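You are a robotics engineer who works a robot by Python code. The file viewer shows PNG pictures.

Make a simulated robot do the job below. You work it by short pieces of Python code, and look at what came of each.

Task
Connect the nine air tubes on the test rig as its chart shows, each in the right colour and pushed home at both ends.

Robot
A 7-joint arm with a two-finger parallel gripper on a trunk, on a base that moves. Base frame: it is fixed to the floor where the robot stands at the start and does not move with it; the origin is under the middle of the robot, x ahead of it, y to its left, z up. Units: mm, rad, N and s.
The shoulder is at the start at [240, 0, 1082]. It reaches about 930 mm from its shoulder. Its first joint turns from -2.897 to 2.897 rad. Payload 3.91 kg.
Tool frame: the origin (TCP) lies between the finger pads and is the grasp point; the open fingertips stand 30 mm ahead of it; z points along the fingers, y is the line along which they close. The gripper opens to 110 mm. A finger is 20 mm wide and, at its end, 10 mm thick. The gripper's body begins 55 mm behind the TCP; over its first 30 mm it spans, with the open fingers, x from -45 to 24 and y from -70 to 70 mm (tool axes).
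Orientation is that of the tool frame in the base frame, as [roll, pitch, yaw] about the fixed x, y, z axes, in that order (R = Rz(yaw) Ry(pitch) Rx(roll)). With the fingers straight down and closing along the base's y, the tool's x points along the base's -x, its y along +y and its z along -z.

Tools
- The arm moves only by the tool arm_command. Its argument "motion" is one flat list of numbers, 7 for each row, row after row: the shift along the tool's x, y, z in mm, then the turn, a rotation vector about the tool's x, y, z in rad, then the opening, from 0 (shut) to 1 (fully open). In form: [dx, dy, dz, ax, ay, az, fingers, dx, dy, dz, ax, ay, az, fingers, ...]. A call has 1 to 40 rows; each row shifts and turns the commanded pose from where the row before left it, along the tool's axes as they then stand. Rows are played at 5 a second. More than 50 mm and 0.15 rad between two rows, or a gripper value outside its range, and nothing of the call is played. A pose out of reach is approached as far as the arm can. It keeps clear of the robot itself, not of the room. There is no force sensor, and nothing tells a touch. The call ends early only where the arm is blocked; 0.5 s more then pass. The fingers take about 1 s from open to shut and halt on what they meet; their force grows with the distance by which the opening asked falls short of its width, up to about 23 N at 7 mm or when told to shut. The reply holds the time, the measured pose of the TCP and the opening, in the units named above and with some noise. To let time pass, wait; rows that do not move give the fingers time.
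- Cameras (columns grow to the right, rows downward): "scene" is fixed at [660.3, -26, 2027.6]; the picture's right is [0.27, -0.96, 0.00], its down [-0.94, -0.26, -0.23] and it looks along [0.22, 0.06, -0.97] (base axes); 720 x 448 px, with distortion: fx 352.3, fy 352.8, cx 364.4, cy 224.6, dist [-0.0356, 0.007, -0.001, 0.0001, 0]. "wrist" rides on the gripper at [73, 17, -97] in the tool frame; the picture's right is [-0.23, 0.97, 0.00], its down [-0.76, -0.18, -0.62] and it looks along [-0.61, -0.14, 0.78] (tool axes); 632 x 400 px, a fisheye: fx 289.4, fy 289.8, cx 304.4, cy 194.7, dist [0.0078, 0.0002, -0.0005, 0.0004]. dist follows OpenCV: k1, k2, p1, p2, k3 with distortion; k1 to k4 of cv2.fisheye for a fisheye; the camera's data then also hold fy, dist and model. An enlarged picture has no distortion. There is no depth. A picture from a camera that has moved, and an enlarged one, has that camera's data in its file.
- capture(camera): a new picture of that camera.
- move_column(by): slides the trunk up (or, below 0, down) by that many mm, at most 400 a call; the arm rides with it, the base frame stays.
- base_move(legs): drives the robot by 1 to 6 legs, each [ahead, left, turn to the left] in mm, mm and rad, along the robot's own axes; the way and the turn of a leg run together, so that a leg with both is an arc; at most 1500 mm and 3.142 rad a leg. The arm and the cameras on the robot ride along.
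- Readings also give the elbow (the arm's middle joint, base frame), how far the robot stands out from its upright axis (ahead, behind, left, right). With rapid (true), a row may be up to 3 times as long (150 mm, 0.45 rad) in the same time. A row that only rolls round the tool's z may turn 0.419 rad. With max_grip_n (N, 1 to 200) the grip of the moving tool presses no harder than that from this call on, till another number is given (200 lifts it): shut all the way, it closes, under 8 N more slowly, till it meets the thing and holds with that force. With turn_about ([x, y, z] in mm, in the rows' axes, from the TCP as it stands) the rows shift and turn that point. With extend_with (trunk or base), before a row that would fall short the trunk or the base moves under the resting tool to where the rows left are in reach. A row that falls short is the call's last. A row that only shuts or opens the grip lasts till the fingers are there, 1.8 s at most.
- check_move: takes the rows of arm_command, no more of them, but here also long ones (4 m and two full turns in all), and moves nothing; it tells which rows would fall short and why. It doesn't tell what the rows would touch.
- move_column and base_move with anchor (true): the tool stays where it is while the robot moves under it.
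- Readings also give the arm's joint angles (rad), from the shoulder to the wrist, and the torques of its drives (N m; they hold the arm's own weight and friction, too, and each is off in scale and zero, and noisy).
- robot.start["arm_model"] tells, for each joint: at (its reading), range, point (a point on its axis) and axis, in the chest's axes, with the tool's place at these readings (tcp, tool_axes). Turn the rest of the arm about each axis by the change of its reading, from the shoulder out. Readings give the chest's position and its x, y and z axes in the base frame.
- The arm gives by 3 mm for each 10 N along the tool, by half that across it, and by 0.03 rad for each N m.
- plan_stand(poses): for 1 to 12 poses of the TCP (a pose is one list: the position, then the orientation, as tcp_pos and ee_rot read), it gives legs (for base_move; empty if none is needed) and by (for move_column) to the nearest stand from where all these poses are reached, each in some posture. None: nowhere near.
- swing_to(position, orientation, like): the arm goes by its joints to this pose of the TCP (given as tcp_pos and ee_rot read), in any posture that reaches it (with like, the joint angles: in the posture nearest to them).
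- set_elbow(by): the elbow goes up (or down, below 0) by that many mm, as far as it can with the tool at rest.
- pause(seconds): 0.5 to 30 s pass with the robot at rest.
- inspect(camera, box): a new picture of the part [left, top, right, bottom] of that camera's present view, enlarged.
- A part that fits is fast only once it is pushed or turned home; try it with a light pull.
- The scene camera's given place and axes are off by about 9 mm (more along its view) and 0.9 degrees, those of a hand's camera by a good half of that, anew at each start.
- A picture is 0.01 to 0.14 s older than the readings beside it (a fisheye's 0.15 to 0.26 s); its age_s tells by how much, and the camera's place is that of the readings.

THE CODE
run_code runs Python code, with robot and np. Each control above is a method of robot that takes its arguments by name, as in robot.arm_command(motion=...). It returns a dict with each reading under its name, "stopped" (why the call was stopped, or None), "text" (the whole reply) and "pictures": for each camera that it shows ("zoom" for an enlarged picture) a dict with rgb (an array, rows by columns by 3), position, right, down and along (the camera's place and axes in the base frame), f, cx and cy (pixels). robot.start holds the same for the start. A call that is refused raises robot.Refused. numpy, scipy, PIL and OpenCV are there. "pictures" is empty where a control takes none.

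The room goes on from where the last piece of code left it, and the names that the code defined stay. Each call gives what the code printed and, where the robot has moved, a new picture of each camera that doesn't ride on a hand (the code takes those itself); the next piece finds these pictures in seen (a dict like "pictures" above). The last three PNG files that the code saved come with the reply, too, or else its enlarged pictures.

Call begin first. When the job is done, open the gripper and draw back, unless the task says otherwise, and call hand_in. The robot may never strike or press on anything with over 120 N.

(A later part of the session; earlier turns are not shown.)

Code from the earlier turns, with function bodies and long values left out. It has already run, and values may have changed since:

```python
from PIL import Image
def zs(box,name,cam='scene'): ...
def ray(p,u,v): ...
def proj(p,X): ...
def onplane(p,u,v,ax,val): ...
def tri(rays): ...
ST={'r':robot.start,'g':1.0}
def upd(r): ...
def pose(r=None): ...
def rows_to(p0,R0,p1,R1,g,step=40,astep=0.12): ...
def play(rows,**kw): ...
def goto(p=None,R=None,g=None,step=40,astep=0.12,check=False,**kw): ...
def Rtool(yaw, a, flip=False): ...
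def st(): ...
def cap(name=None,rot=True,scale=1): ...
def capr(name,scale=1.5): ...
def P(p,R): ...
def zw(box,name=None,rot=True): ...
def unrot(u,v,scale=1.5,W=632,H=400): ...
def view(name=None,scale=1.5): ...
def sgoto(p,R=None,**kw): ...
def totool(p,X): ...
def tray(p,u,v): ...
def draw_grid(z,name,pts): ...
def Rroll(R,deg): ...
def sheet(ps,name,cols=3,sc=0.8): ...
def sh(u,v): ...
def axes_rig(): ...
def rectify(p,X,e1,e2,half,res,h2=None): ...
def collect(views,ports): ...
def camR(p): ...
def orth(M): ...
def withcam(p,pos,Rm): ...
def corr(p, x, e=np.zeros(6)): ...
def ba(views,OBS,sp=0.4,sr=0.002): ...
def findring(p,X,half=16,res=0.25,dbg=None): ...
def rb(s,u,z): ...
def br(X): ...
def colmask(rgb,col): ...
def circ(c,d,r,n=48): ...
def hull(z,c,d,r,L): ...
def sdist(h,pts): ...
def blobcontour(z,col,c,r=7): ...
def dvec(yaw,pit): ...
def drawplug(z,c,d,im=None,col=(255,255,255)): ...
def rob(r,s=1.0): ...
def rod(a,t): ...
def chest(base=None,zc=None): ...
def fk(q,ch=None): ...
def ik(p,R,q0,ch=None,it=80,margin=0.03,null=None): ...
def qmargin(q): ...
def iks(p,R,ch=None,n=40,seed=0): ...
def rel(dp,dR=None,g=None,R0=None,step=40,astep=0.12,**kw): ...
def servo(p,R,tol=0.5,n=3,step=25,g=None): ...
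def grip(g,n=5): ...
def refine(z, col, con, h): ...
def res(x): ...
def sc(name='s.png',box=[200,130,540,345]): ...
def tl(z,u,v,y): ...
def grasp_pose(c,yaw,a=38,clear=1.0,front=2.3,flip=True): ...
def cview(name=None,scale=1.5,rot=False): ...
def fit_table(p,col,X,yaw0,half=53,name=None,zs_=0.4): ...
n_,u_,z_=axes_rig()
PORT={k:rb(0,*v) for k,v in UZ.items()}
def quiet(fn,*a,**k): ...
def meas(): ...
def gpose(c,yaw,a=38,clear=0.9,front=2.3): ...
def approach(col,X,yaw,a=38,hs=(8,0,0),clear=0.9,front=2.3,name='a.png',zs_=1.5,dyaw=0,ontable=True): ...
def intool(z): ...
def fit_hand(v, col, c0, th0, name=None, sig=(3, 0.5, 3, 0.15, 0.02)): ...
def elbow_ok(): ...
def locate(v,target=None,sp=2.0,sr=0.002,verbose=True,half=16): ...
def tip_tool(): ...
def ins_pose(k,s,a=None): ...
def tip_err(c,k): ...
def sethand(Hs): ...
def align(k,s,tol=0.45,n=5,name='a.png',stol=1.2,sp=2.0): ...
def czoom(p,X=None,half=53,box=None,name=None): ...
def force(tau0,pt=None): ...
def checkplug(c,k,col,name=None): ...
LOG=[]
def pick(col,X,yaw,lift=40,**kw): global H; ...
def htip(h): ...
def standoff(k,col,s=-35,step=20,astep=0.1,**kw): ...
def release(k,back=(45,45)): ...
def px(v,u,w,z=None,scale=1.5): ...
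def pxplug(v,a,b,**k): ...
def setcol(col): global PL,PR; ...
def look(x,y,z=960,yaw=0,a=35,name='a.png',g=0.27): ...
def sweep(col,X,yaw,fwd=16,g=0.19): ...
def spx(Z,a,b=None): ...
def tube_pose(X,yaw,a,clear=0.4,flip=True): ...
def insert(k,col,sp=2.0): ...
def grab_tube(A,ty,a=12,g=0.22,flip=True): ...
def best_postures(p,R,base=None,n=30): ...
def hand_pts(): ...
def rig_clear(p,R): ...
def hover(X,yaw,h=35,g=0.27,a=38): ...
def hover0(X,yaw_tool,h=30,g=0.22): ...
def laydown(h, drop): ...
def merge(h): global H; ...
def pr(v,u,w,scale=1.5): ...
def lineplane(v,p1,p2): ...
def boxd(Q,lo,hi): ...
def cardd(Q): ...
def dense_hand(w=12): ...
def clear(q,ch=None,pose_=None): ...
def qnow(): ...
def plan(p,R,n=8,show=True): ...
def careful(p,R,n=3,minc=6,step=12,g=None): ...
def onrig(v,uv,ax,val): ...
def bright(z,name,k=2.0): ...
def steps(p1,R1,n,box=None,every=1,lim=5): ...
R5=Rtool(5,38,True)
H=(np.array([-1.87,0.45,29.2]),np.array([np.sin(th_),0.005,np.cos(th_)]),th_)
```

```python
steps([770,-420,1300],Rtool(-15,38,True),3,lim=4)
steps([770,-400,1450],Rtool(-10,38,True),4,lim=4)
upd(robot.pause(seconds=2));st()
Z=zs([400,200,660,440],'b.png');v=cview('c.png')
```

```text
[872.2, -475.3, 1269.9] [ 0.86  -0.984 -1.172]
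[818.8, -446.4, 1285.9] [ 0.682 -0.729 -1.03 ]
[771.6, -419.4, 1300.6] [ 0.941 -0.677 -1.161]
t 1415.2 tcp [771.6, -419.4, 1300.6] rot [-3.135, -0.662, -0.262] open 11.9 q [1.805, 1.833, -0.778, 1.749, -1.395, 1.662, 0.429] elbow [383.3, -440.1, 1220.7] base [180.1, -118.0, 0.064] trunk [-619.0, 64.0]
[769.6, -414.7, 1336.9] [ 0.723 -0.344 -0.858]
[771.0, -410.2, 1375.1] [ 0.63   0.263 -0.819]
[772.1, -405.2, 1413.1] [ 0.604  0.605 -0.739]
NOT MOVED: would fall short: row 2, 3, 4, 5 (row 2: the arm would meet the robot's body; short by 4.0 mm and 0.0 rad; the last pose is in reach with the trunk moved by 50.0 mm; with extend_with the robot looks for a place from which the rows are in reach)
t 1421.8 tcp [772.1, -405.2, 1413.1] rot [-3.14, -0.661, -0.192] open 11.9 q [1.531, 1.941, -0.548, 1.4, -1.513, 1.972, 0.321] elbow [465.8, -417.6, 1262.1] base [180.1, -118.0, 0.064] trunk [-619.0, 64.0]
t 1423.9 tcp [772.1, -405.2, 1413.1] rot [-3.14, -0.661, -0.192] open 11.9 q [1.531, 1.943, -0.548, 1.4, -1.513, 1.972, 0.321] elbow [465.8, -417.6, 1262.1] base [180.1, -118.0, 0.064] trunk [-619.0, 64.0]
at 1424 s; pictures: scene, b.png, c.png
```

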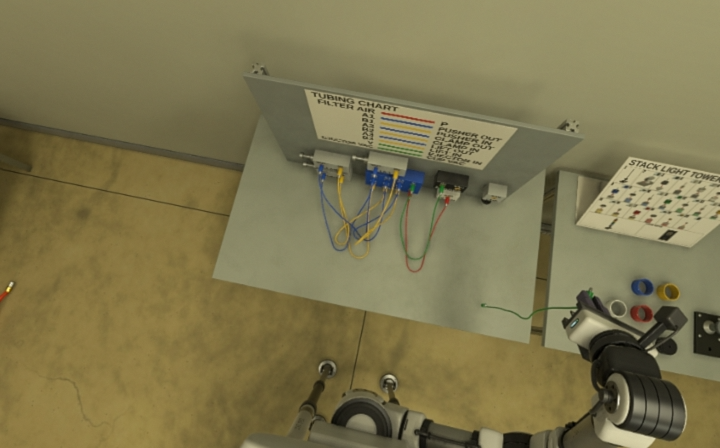

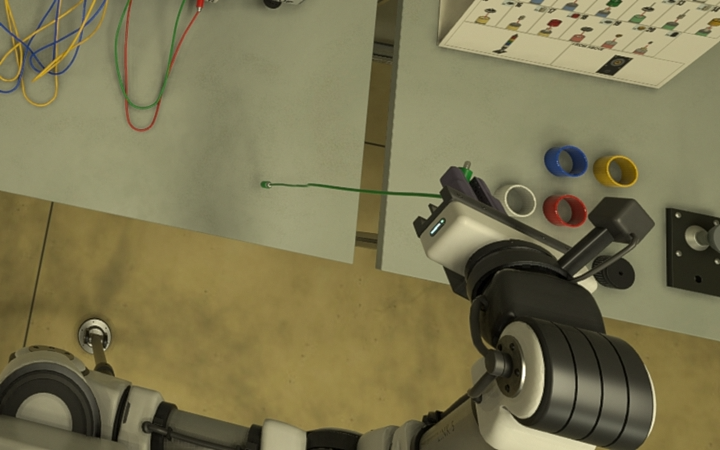

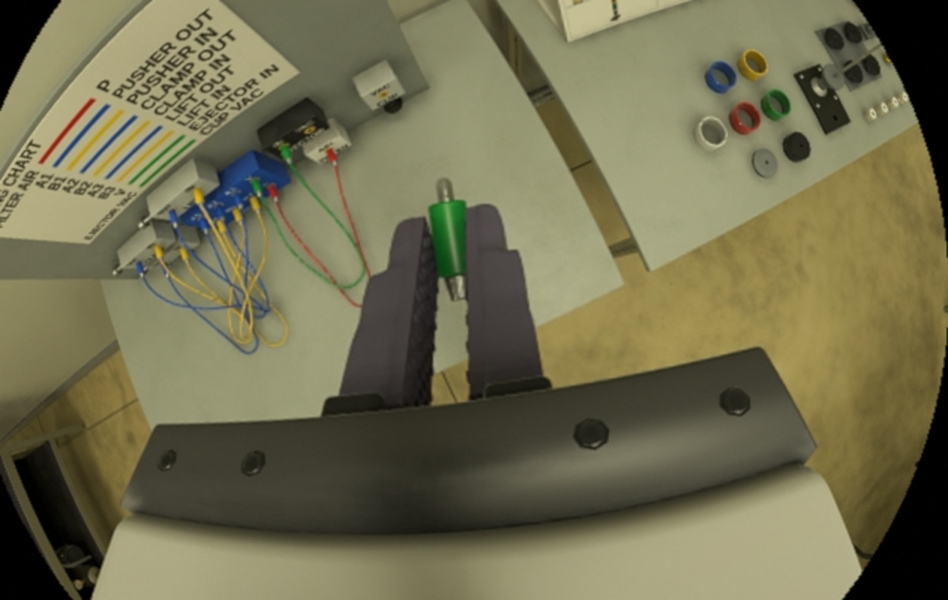

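```python
R10=Rtool(-10,38,True)
r=sgoto([880,-450,1410],R10,step=8);upd(robot.pause(seconds=3));st()
Z=zs([400,190,600,350],'a.png')
if r: r=sgoto([880,-440,1365],R10,step=6)
if r: r=sgoto([875,-370,1325],R10,step=7)
if r: r=sgoto([870,-280,1260],Rtool(0,38,True),step=10)
upd(robot.pause(seconds=1));st();Z=zs([400,190,600,350],'b.png');v=cview('c.png')
```

```text
t 1433.3 tcp [879.7, -450.5, 1410.1] rot [3.135, -0.665, -0.178] open 11.9 q [1.318, 2.028, -0.747, 1.012, -1.637, 1.826, 0.098] elbow [538.6, -388.2, 1286.2] base [180.1, -118.0, 0.064] trunk [-619.0, 64.0]
t 1442.5 tcp [867.9, -280.5, 1259.0] rot [-3.133, -0.663, -0.002] open 11.9 q [1.415, 1.726, -0.785, 1.848, -1.538, 1.703, 0.548] elbow [520.4, -437.3, 1184.3] base [180.1, -118.0, 0.064] trunk [-619.0, 64.0]
at 1443 s; pictures: scene, a.png, b.png, c.png
```

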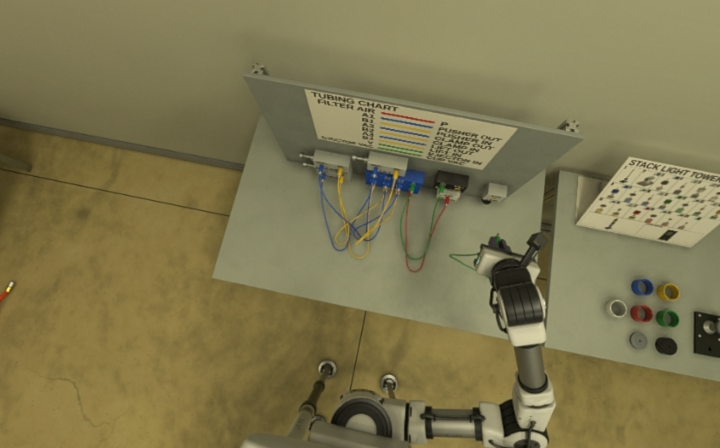

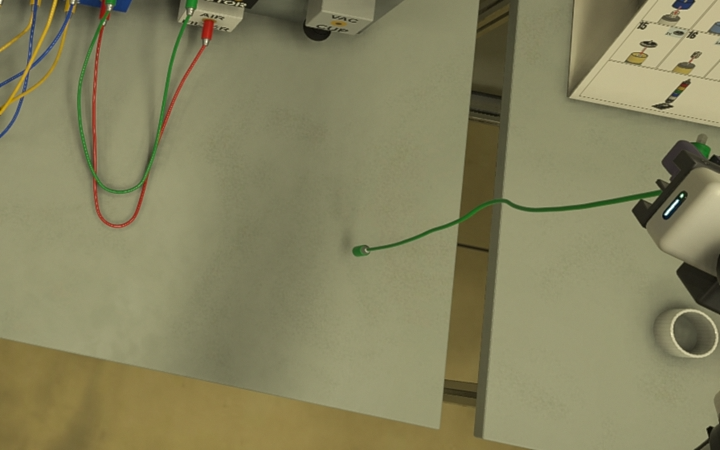

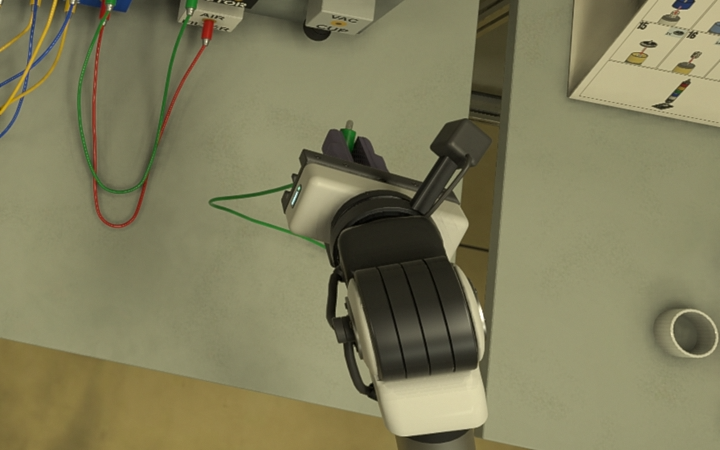

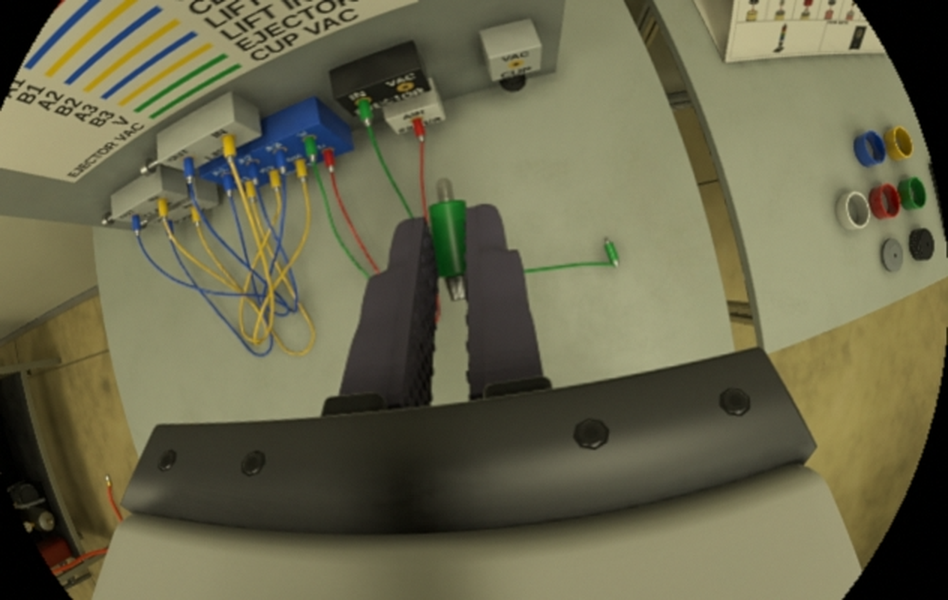

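```python
print(pxplug(v,(612,251),(607,238)))
RING=9.14
sgoto([900,-225,1140],R5,step=10);upd(robot.pause(seconds=0.5));Z=zs([400,190,600,350],'a.png')
sgoto([960,-228,1020],R5,step=10);upd(robot.pause(seconds=0.5));st();Z=zs([400,190,600,350],'c.png')
print(goto(*ins_pose('EV',-45),check=True),goto(*ins_pose('EV',20),check=True),rig_clear(*ins_pose('EV',9)))
v=cview();hh=fit_hand(v,'g',H[0],H[2],name='b.png')
```

```text
(array([ 889.937, -427.216,  808.2  ]), np.float64(11.320531964407179))
t 1450.9 tcp [959.0, -228.3, 1017.4] rot [3.141, -0.664, 0.094] open 11.9 q [1.34, 1.401, -1.253, 2.005, -1.962, 1.374, 0.576] elbow [553.0, -428.9, 1052.2] base [180.1, -118.0, 0.064] trunk [-619.0, 64.0]
every row is in reach every row is in reach 2.4
in hand [-0.635  0.473 29.143] th 51.2 side 1.4 med 0.27 n 236/580 tip [15.572  0.966 42.169]
at 1451 s; pictures: scene, a.png, c.png, b.png
```

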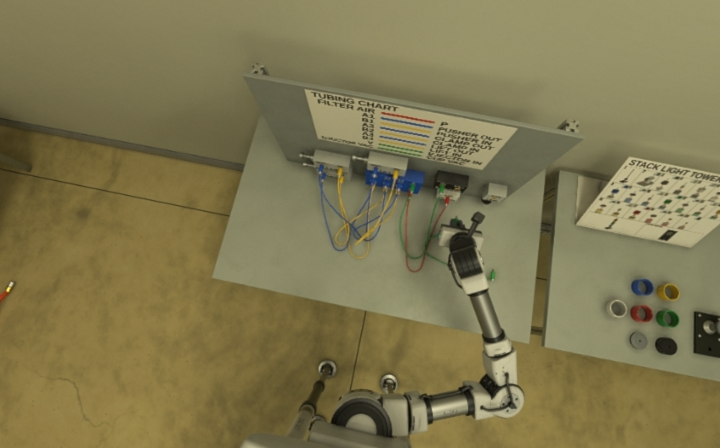

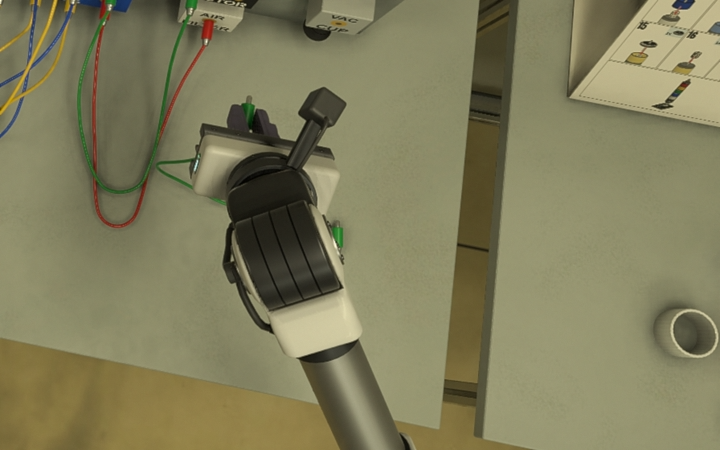

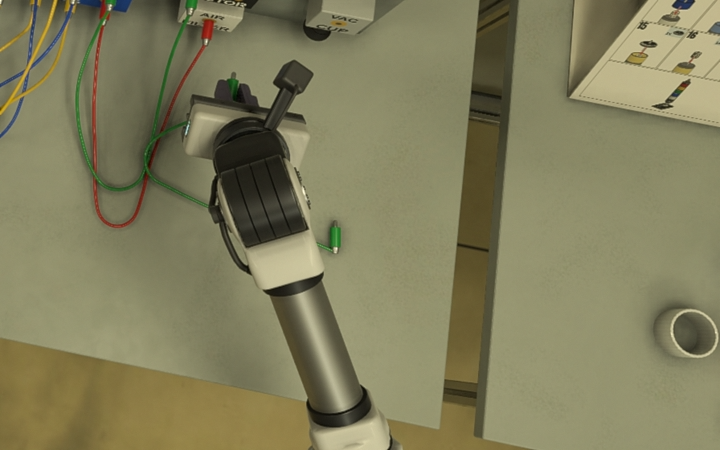

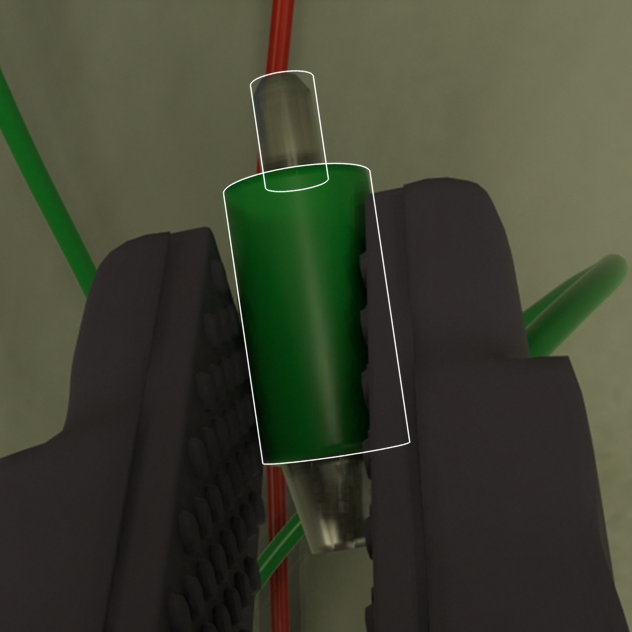

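```python
th_=np.radians(51.6);H=(np.array([-0.95,0.47,29.15]),np.array([np.sin(th_),0.008,np.cos(th_)]),th_);ST['hs']=[H,H,H];print(tip_tool())
c=standoff('EV','g',s=-45,step=10)
Z=zs([400,190,600,350],'c.png')
```

```text
[15.35   0.636 42.069]
t 1453.6 tcp [1019.0, -224.9, 974.9] rot [3.141, -0.67, 0.083] open 11.9 q [1.223, 1.365, -1.325, 1.831, -2.054, 1.278, 0.543] elbow [591.0, -407.5, 1036.9] base [180.1, -118.0, 0.064] trunk [-619.0, 64.0]
in hand [-0.622  0.485 29.174] th 51.3 side 1.4 med 0.26 n 254/592 tip [15.598  0.987 42.182]
H tip [15.412  0.724 42.097] th 51.5
rings [('EV', 0.01, 9.15), ('CV', 0.1, 9.03)] shift [-0.902  0.735  0.345] [ 1.331  0.635 -2.612]
(array([-43.346,  -0.747,   1.93 ]), array([-0.792, -0.13 ]))
at 1454 s; pictures: scene, a.png, b.png, c.png
```

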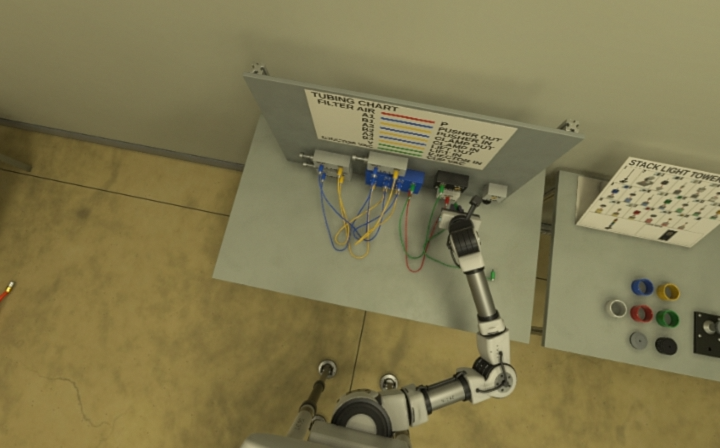

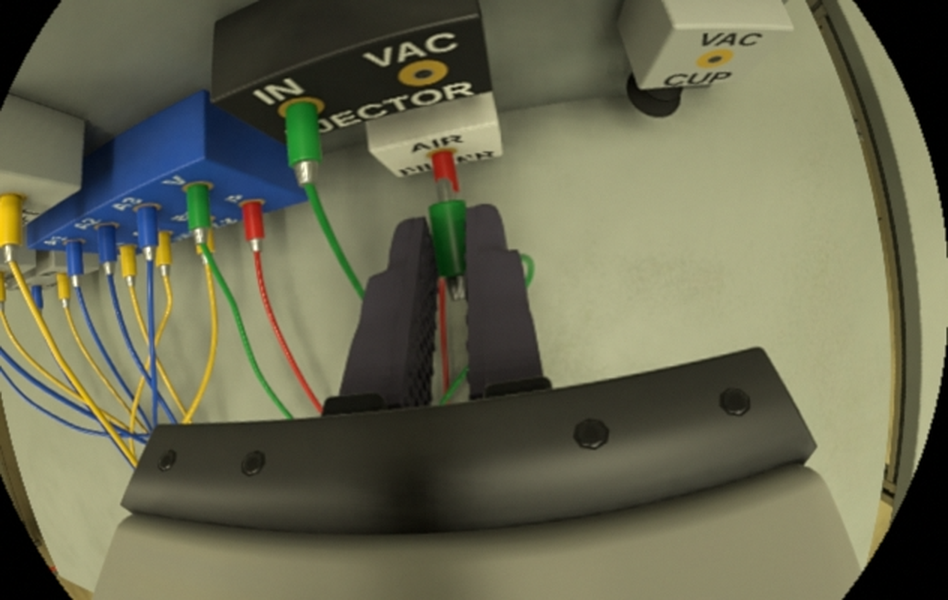

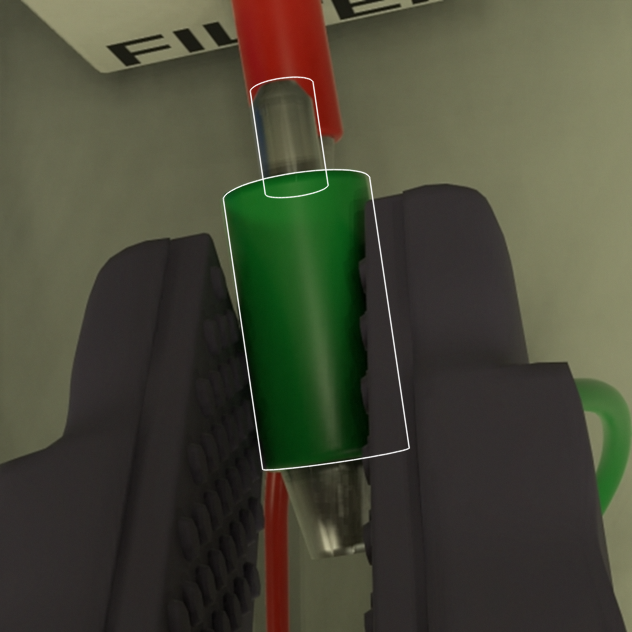

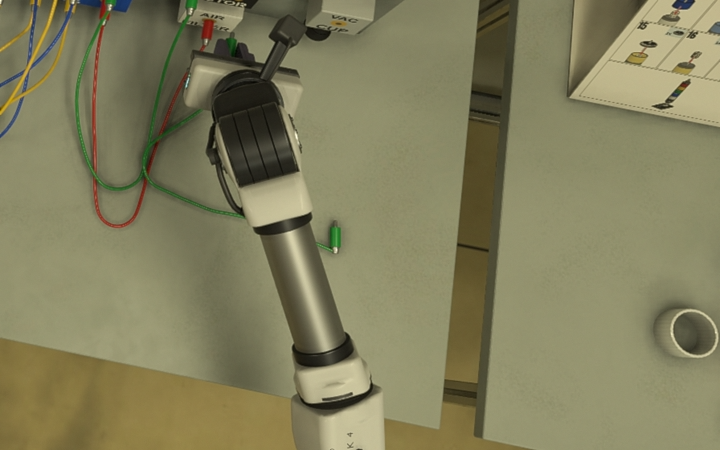

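```python
if insert('EV','g'): v=release('EV')
print(LOG[-1])
```

```text
tip [-43.345  -0.749   1.928] ang [-0.79  -0.129]
tip [-16.109   0.565   0.508] ang [-0.808 -0.117]
tip [-16.11    0.565   0.514] ang [-0.81  -0.117]
tip [-3.738  0.101  0.473] ang [-0.627  0.013]
tip [-3.704  0.093 -0.848] ang [-0.653 -0.115]
tip [-3.662  0.094  0.209] ang [-0.595 -0.045]
cmd 5.5 tip - (joints [2.473 0.109 0.273] ) F [ 5.772 -1.323  0.754]
cmd 11.0 tip - (joints [ 6.588 -0.03   1.208] ) F [ 9.536 -0.462  0.432]
cmd 15.5 tip - (joints [8.481 0.859 0.8  ] ) F [16.106 -0.31   1.095]
cmd 5.7 tip - (joints [8.294 0.168 0.56 ] ) F [-8.147  0.489  1.44 ]
HELD
opening 23.6
('EV', 'g', 8.48, -8.1, np.True_)
at 1470 s; pictures: scene, a.png, b.png, c.png
```

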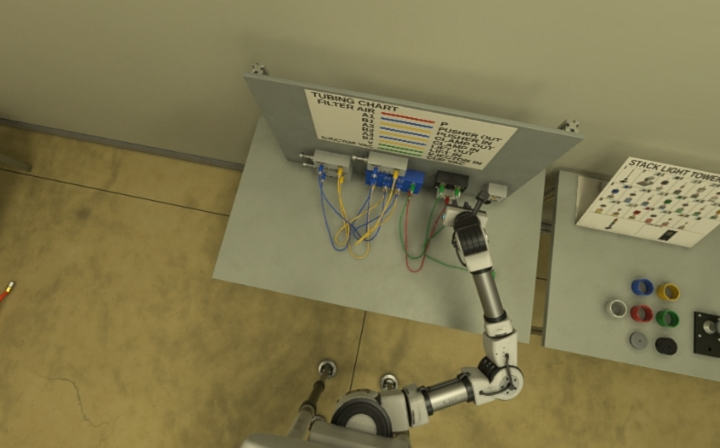

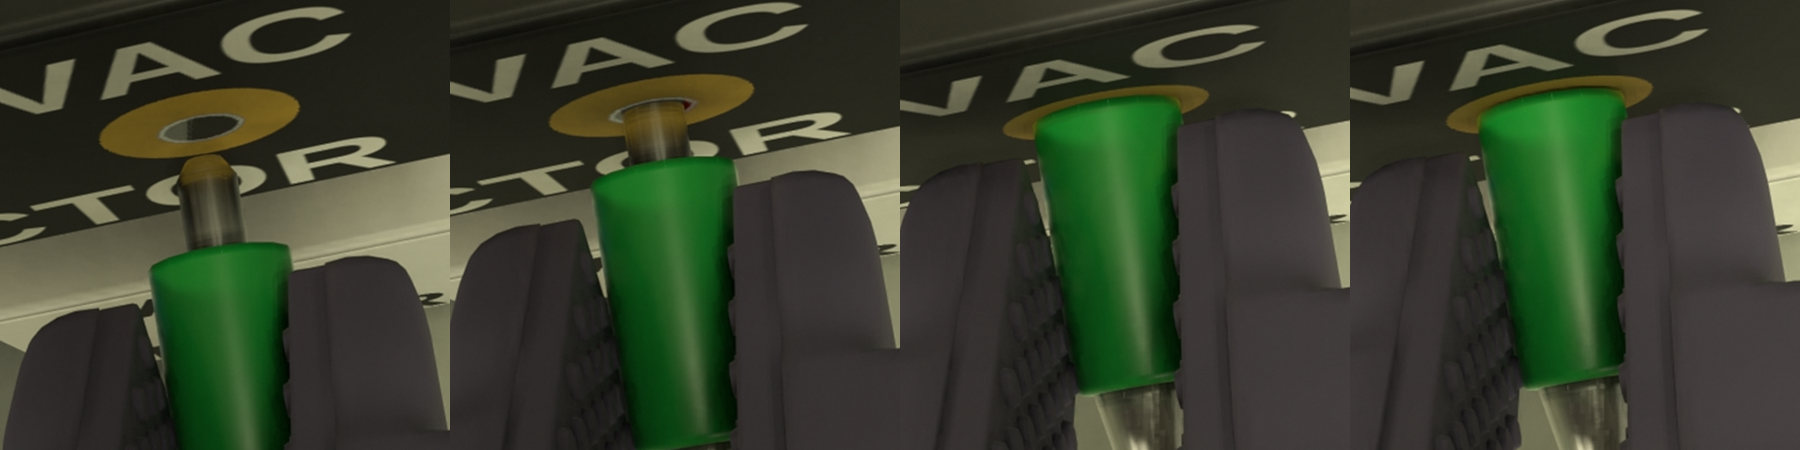

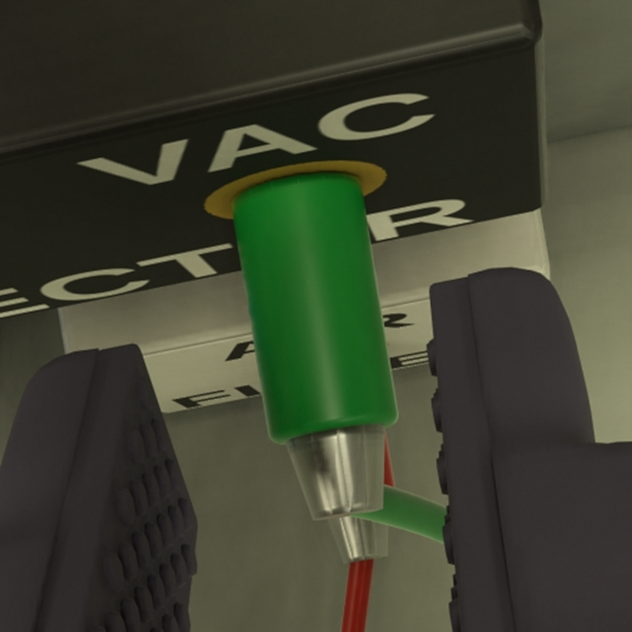

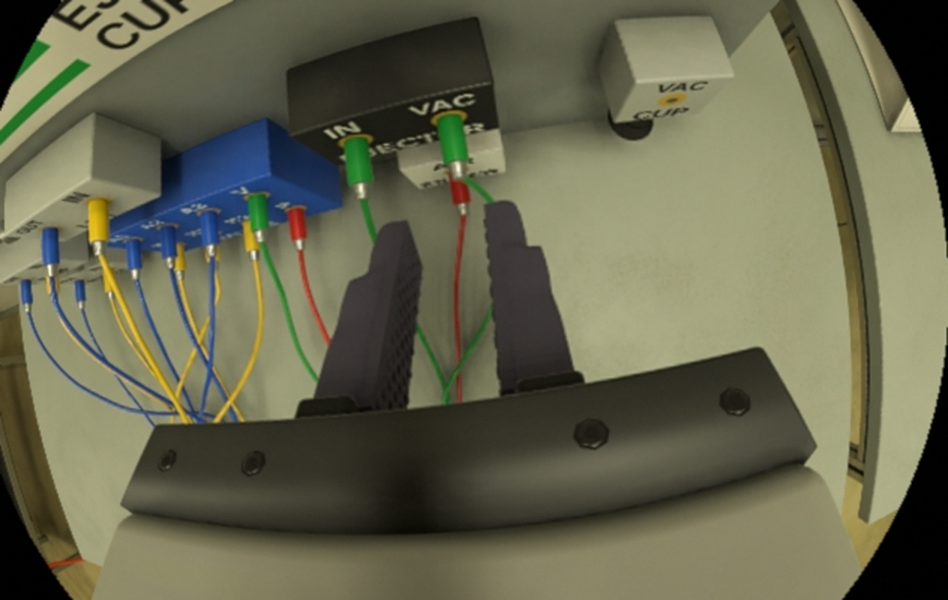

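```python
sgoto([930,-300,1050],Rtool(5,30,True))
v=look(850,-420,980,5,30,'a.png',g=0.27)
Z=zs([360,170,540,310],'b.png')
```

```text
t 1472.9 tcp [849.0, -419.0, 981.6] rot [3.136, -0.523, 0.087] open 29.5 q [1.735, 1.3, -1.22, 1.927, -1.768, 1.466, 0.082] elbow [413.3, -449.2, 1019.8] base [180.1, -118.0, 0.064] trunk [-615.0, 68.0]
at 1473 s; pictures: scene, a.png, b.png
```

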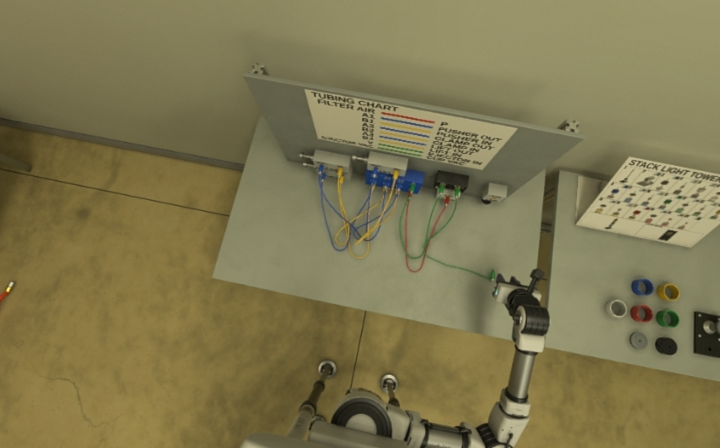

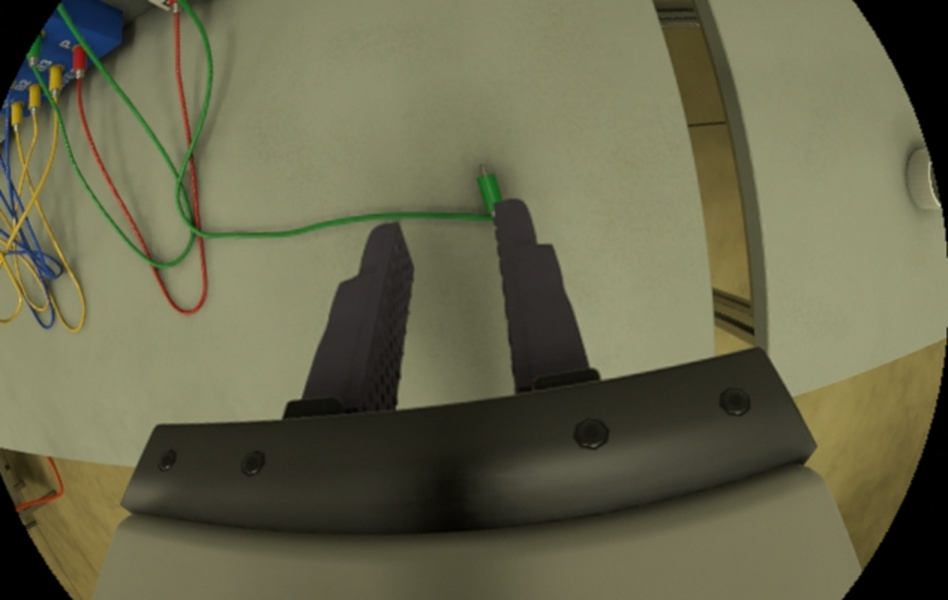

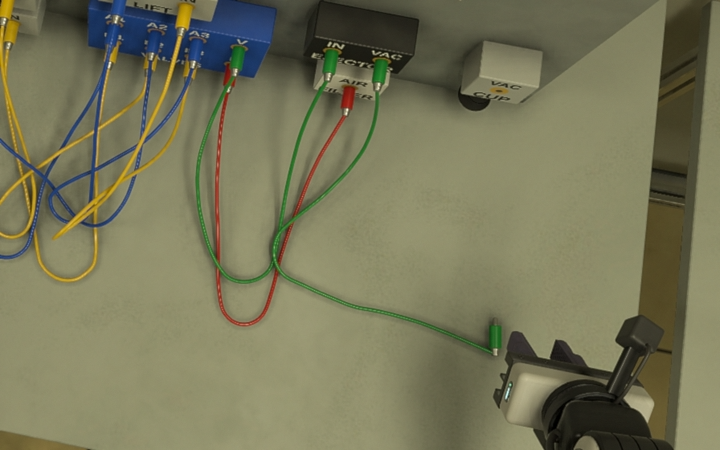

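```python
X,yaw=pxplug(v,(489,190),(483,166));print(X,yaw)
upd(robot.set_elbow(by=110));upd(robot.pause(seconds=0.5))
hover(X,yaw,h=35);v=cview('c.png')
h_=pick('g',X,yaw,lift=50,hs=(15,0,0))
```

```text
[ 890.87  -427.517  808.2  ] 7.8779531896530255
rig clearance 215.2
t 1476.3 tcp [876.0, -428.1, 866.7] rot [-3.139, -0.662, 0.135] open 29.5 q [1.813, 1.391, -1.614, 1.862, -1.738, 0.922, -0.024] elbow [391.6, -449.8, 1033.5] base [180.0, -118.0, 0.064] trunk [-615.0, 68.0]
plug [ 889.091 -428.875  808.419] yaw 11.7 pitch -2.0 med 0.20 n 607/645
plug [ 887.732 -429.124  808.26 ] yaw 11.6 pitch -0.8 med 0.16 n 704/737
plug [ 888.175 -428.248  807.415] yaw 11.5 pitch 0.4 med 0.17 n 767/812
plug [ 888.873 -428.74   807.772] yaw 11.5 pitch -0.3 med 0.13 n 786/819
left [ 0.246  0.624 -0.389] ang 0.006
pre [-1.571  0.196 29.973] th 51.7 tip [14.748  0.322 42.867]
opening 11.9
in hand [-1.205  0.282 29.069] th 50.1 side -0.3 med 0.20 n 240/612 tip [14.744  0.173 42.419]
H tip [14.748  0.427 42.719] th 51.1
at 1483 s; pictures: scene, c.png, a.png, b.png
```

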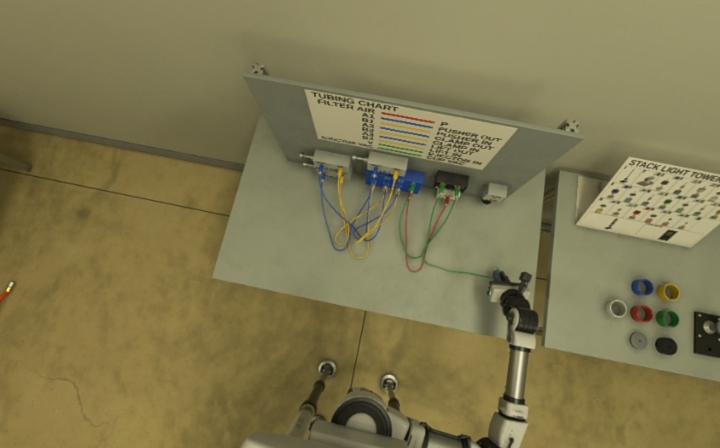

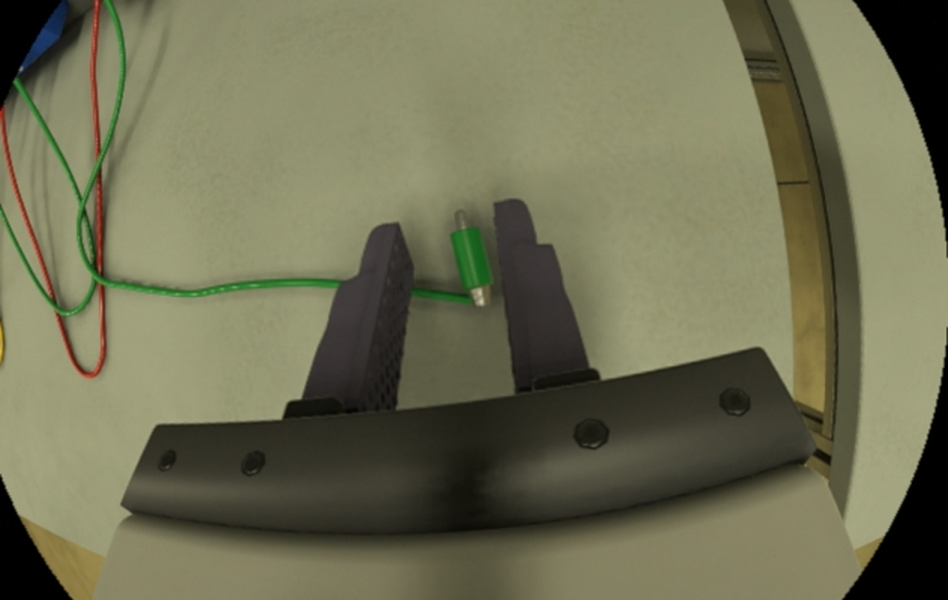

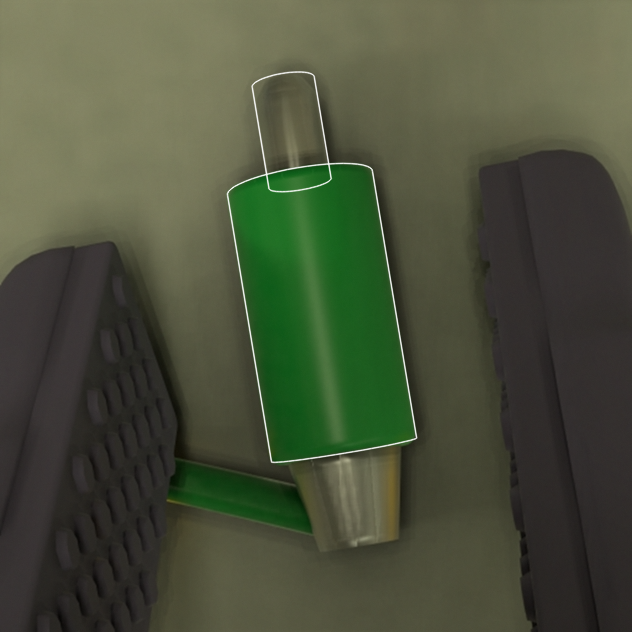

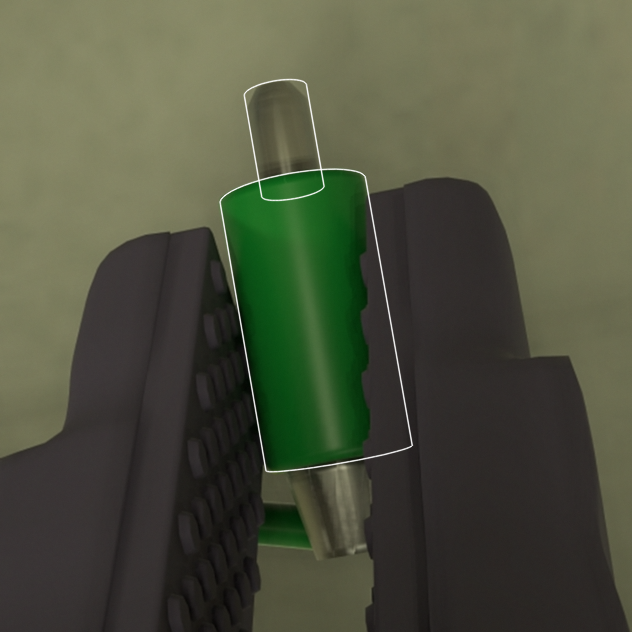

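```python
RING=9.05
r=sgoto([820,-460,1090],R5,step=12);upd(robot.pause(seconds=0.5))
r=sgoto([860,-400,990],R5,step=12);upd(robot.pause(seconds=0.5));st()
print(goto(*ins_pose('CV',-45),check=True),goto(*ins_pose('CV',20),check=True),rig_clear(*ins_pose('CV',9)))
c=standoff('CV','g',s=-45,step=10)
Z=zs([360,170,540,310],'c.png')
```

```text
t 1490.8 tcp [858.8, -401.6, 990.5] rot [-3.137, -0.664, 0.083] open 11.8 q [1.841, 1.593, -1.442, 1.991, -1.588, 1.023, 0.157] elbow [376.1, -458.1, 1110.4] base [180.1, -118.0, 0.064] trunk [-615.0, 68.0]
every row is in reach every row is in reach 2.7
t 1495.5 tcp [1029.1, -347.1, 954.7] rot [3.137, -0.671, 0.089] open 11.8 q [1.36, 1.58, -1.536, 1.609, -1.735, 0.953, 0.281] elbow [548.4, -437.1, 1104.2] base [180.1, -118.0, 0.064] trunk [-615.0, 68.0]
in hand [-1.275  0.302 29.301] th 50.7 side 0.3 med 0.28 n 290/787 tip [14.829  0.405 42.463]
H tip [14.769  0.422 42.655] th 51.0
rings [('CV', 0.0, 9.06)] shift [ 0.346  1.631 -0.53 ] [ 0.216 -0.006  0.121]
(array([-42.86 ,   1.369,  -0.667]), array([ 0.084, -0.44 ]))
at 1496 s; pictures: scene, a.png, b.png, c.png
```

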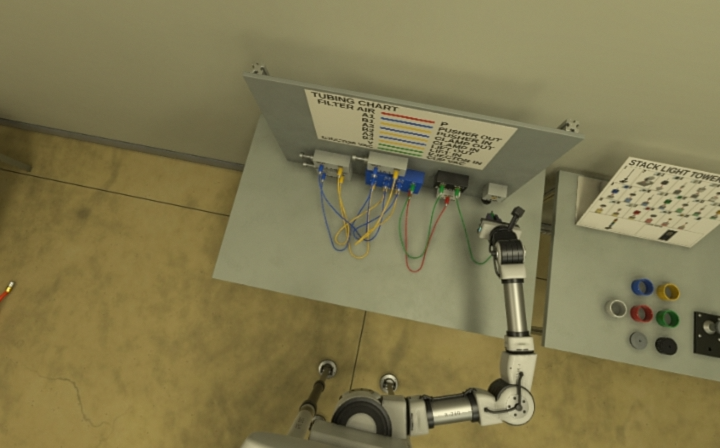

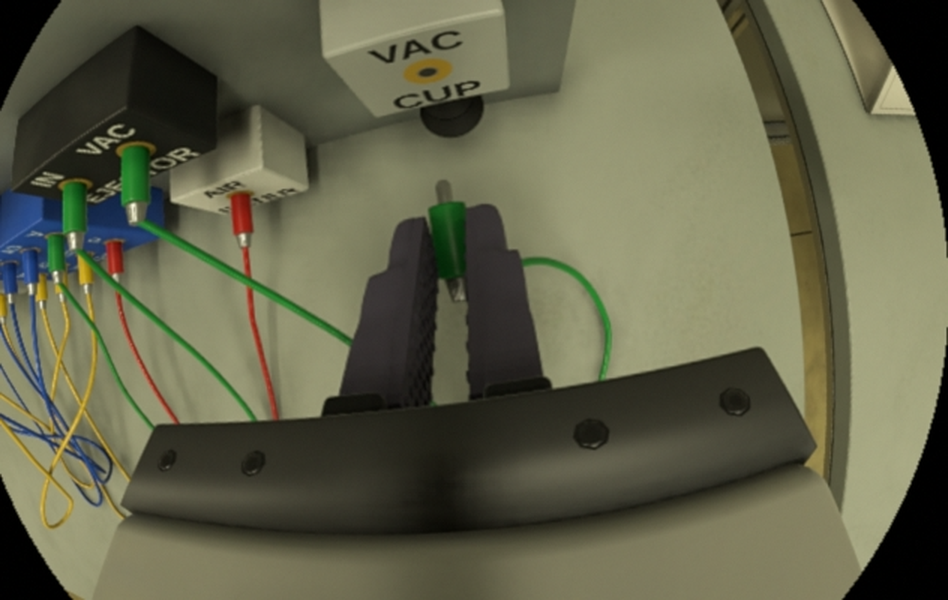

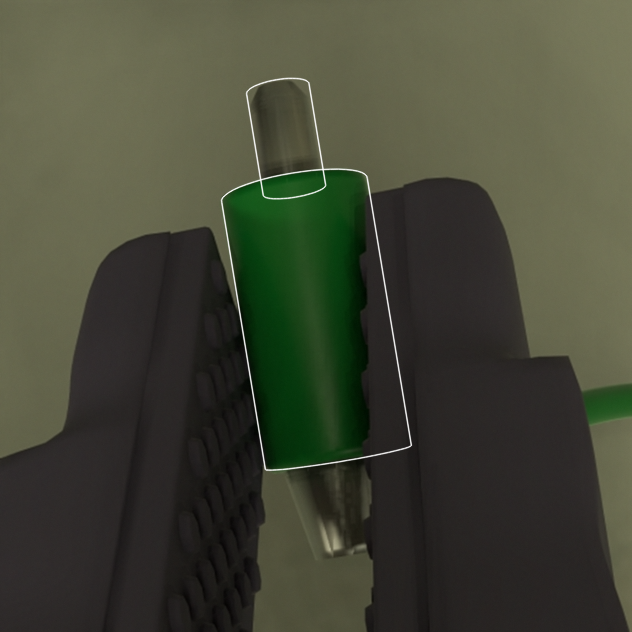

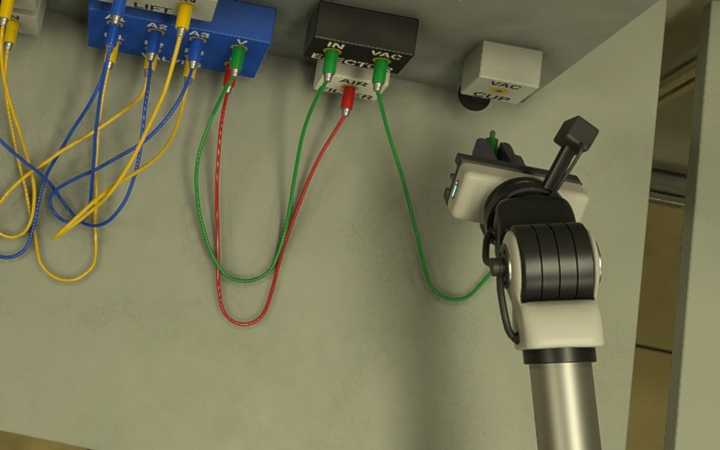

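```python
RING=9.04
if insert('CV','g'): v=release('CV')
print(LOG[-1])
```

```text
tip [-42.786   1.385  -0.795] ang [ 0.084 -0.44 ]
tip [-15.95   -0.69   -0.831] ang [ 0.03  -0.455]
tip [-15.958  -0.694  -0.804] ang [ 0.03  -0.455]
tip [-3.364 -0.525  0.606] ang [ 0.017 -0.471]
tip [-3.496 -0.462  0.607] ang [ 0.024 -0.478]
tip [-4.666  0.377  0.576] ang [ 0.109 -0.46 ]
tip [-3.638  0.561 -0.467] ang [ 0.107 -0.499]
tip [-4.707  0.359  0.672] ang [ 0.012 -0.463]
cmd 5.5 tip - (joints [ 2.646 -0.598 -0.141] ) F [ 4.936 -1.691  1.72 ]
cmd 11.0 tip - (joints [ 7.099 -0.767 -1.923] ) F [10.533 -1.54   1.509]
cmd 15.5 tip - (joints [ 9.202 -0.251 -1.238] ) F [13.368 -3.78   2.388]
cmd 5.7 tip - (joints [ 9.851 -1.132  0.772] ) F [-7.355  0.227  3.794]
HELD
opening 23.8
('CV', 'g', 9.2, -7.4, np.True_)
at 1513 s; pictures: scene, a.png, b.png, c.png
```

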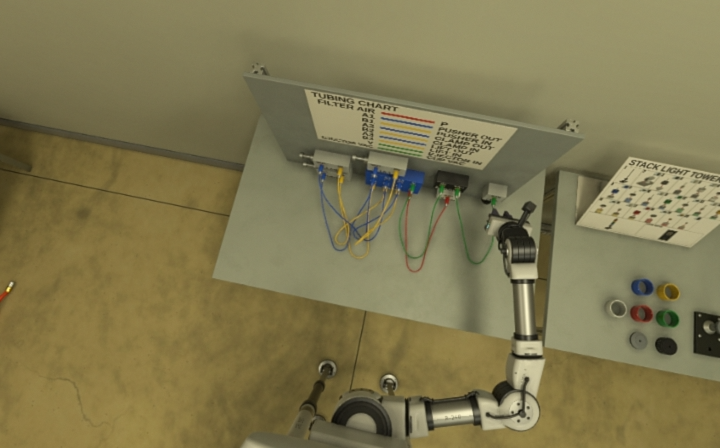

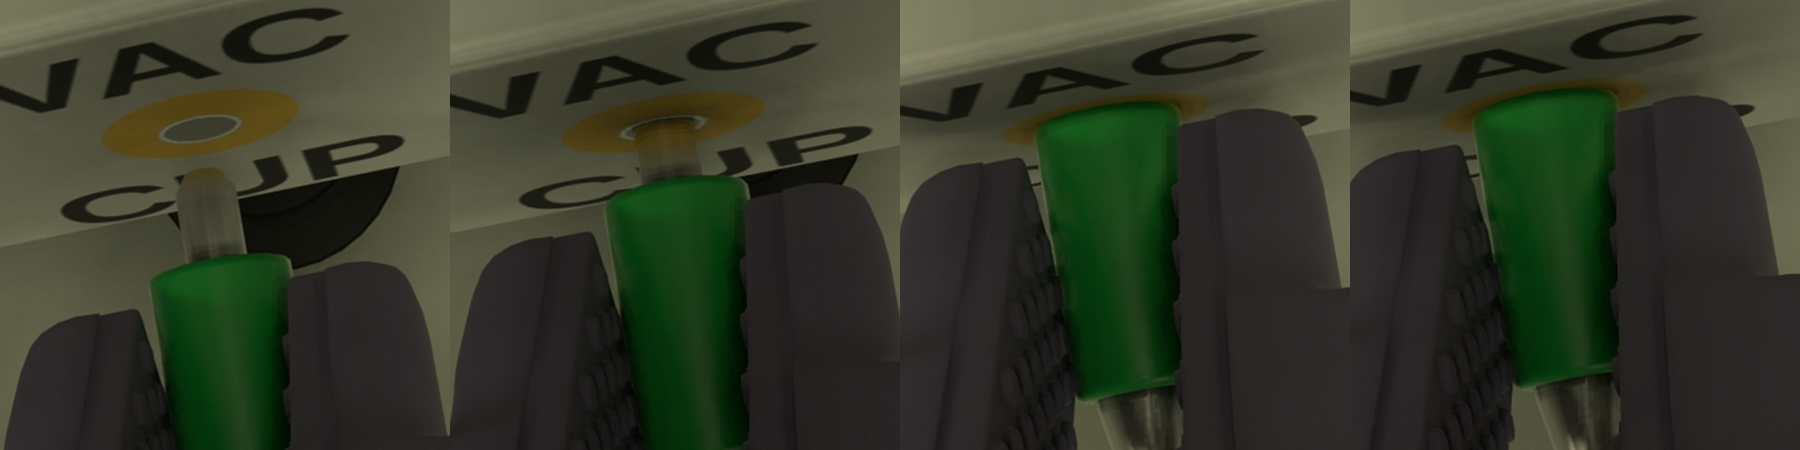

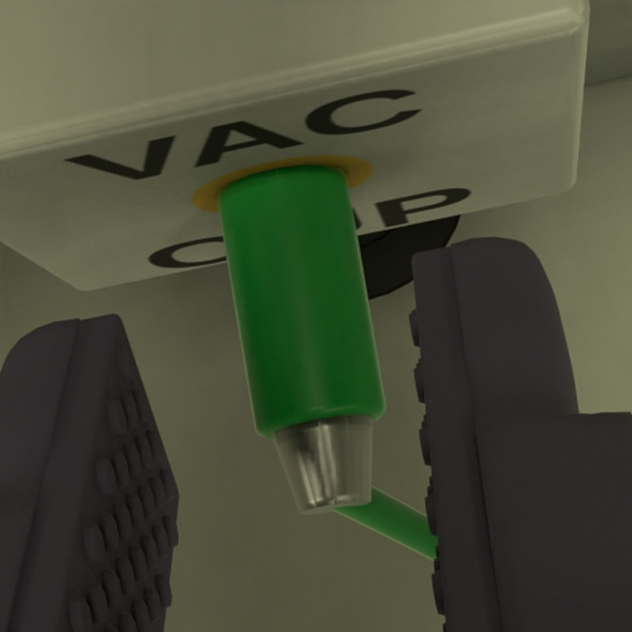

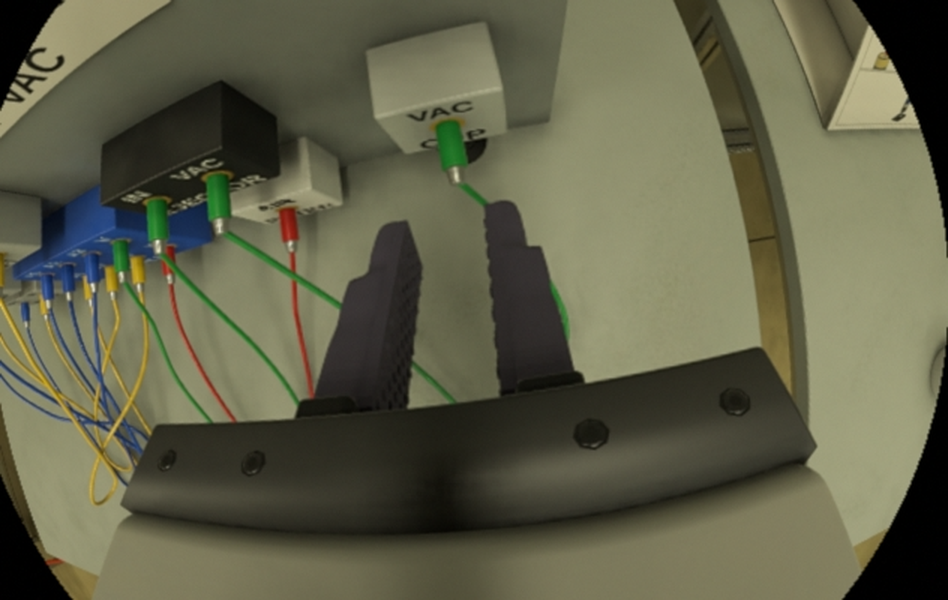

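```python
from PIL import ImageDraw
SH={}
def shots(v,keys,half=26):
    for k in keys:
        z=czoom(v,PORT[k]-n_*12,half=half);im=Image.fromarray(z['rgb']).resize((316,316),Image.LANCZOS);ImageDraw.Draw(im).text((4,4),k,fill=(255,255,255));SH[k]=np.array(im)
def sheet(keys,name,w=5):
    ims=[SH[k] for k in keys];ims+=[np.zeros_like(ims[0])]*(-len(ims)%w)
    Image.fromarray(np.vstack([np.hstack(ims[i:i+w]) for i in range(0,len(ims),w)])).save(name)
v=look(1010,-275,1035,5,38,'a.png',g=0.5);shots(v,['CV','EV','EI','FA'],half=30)
sgoto([980,-200,1090],R5)
v=look(985,-125,1045,5,38,'a.png',g=0.3);shots(v,['V','P','A3','B3','LI'])
sgoto([960,-125,1100],R5)
v=look(985,10,1090,5,38,'a.png',g=0.5);shots(v,['LO','A2','A1'])
sheet(['CV','EV','EI','FA','V','P','A3','B3','LI','LO','A2','A1'],'b.png',4)
```

```text
t 1514.4 tcp [1009.1, -274.2, 1031.3] rot [3.141, -0.663, 0.089] open 54.6 q [1.344, 1.717, -1.447, 1.768, -1.693, 1.061, 0.48] elbow [552.3, -427.1, 1154.5] base [180.1, -118.0, 0.064] trunk [-615.0, 68.0]
t 1517.0 tcp [983.7, -125.6, 1045.2] rot [3.141, -0.663, 0.089] open 32.9 q [1.173, 1.829, -1.447, 1.97, -1.789, 1.133, 0.902] elbow [598.9, -390.6, 1195.6] base [180.0, -118.0, 0.064] trunk [-615.0, 68.0]
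t 1519.6 tcp [985.6, 9.4, 1090.3] rot [3.14, -0.664, 0.09] open 54.7 q [0.852, 1.895, -1.395, 1.89, -1.794, 1.311, 1.114] elbow [677.8, -312.3, 1219.5] base [180.1, -118.0, 0.064] trunk [-615.0, 68.0]
at 1520 s; pictures: scene, a.png, b.png
```

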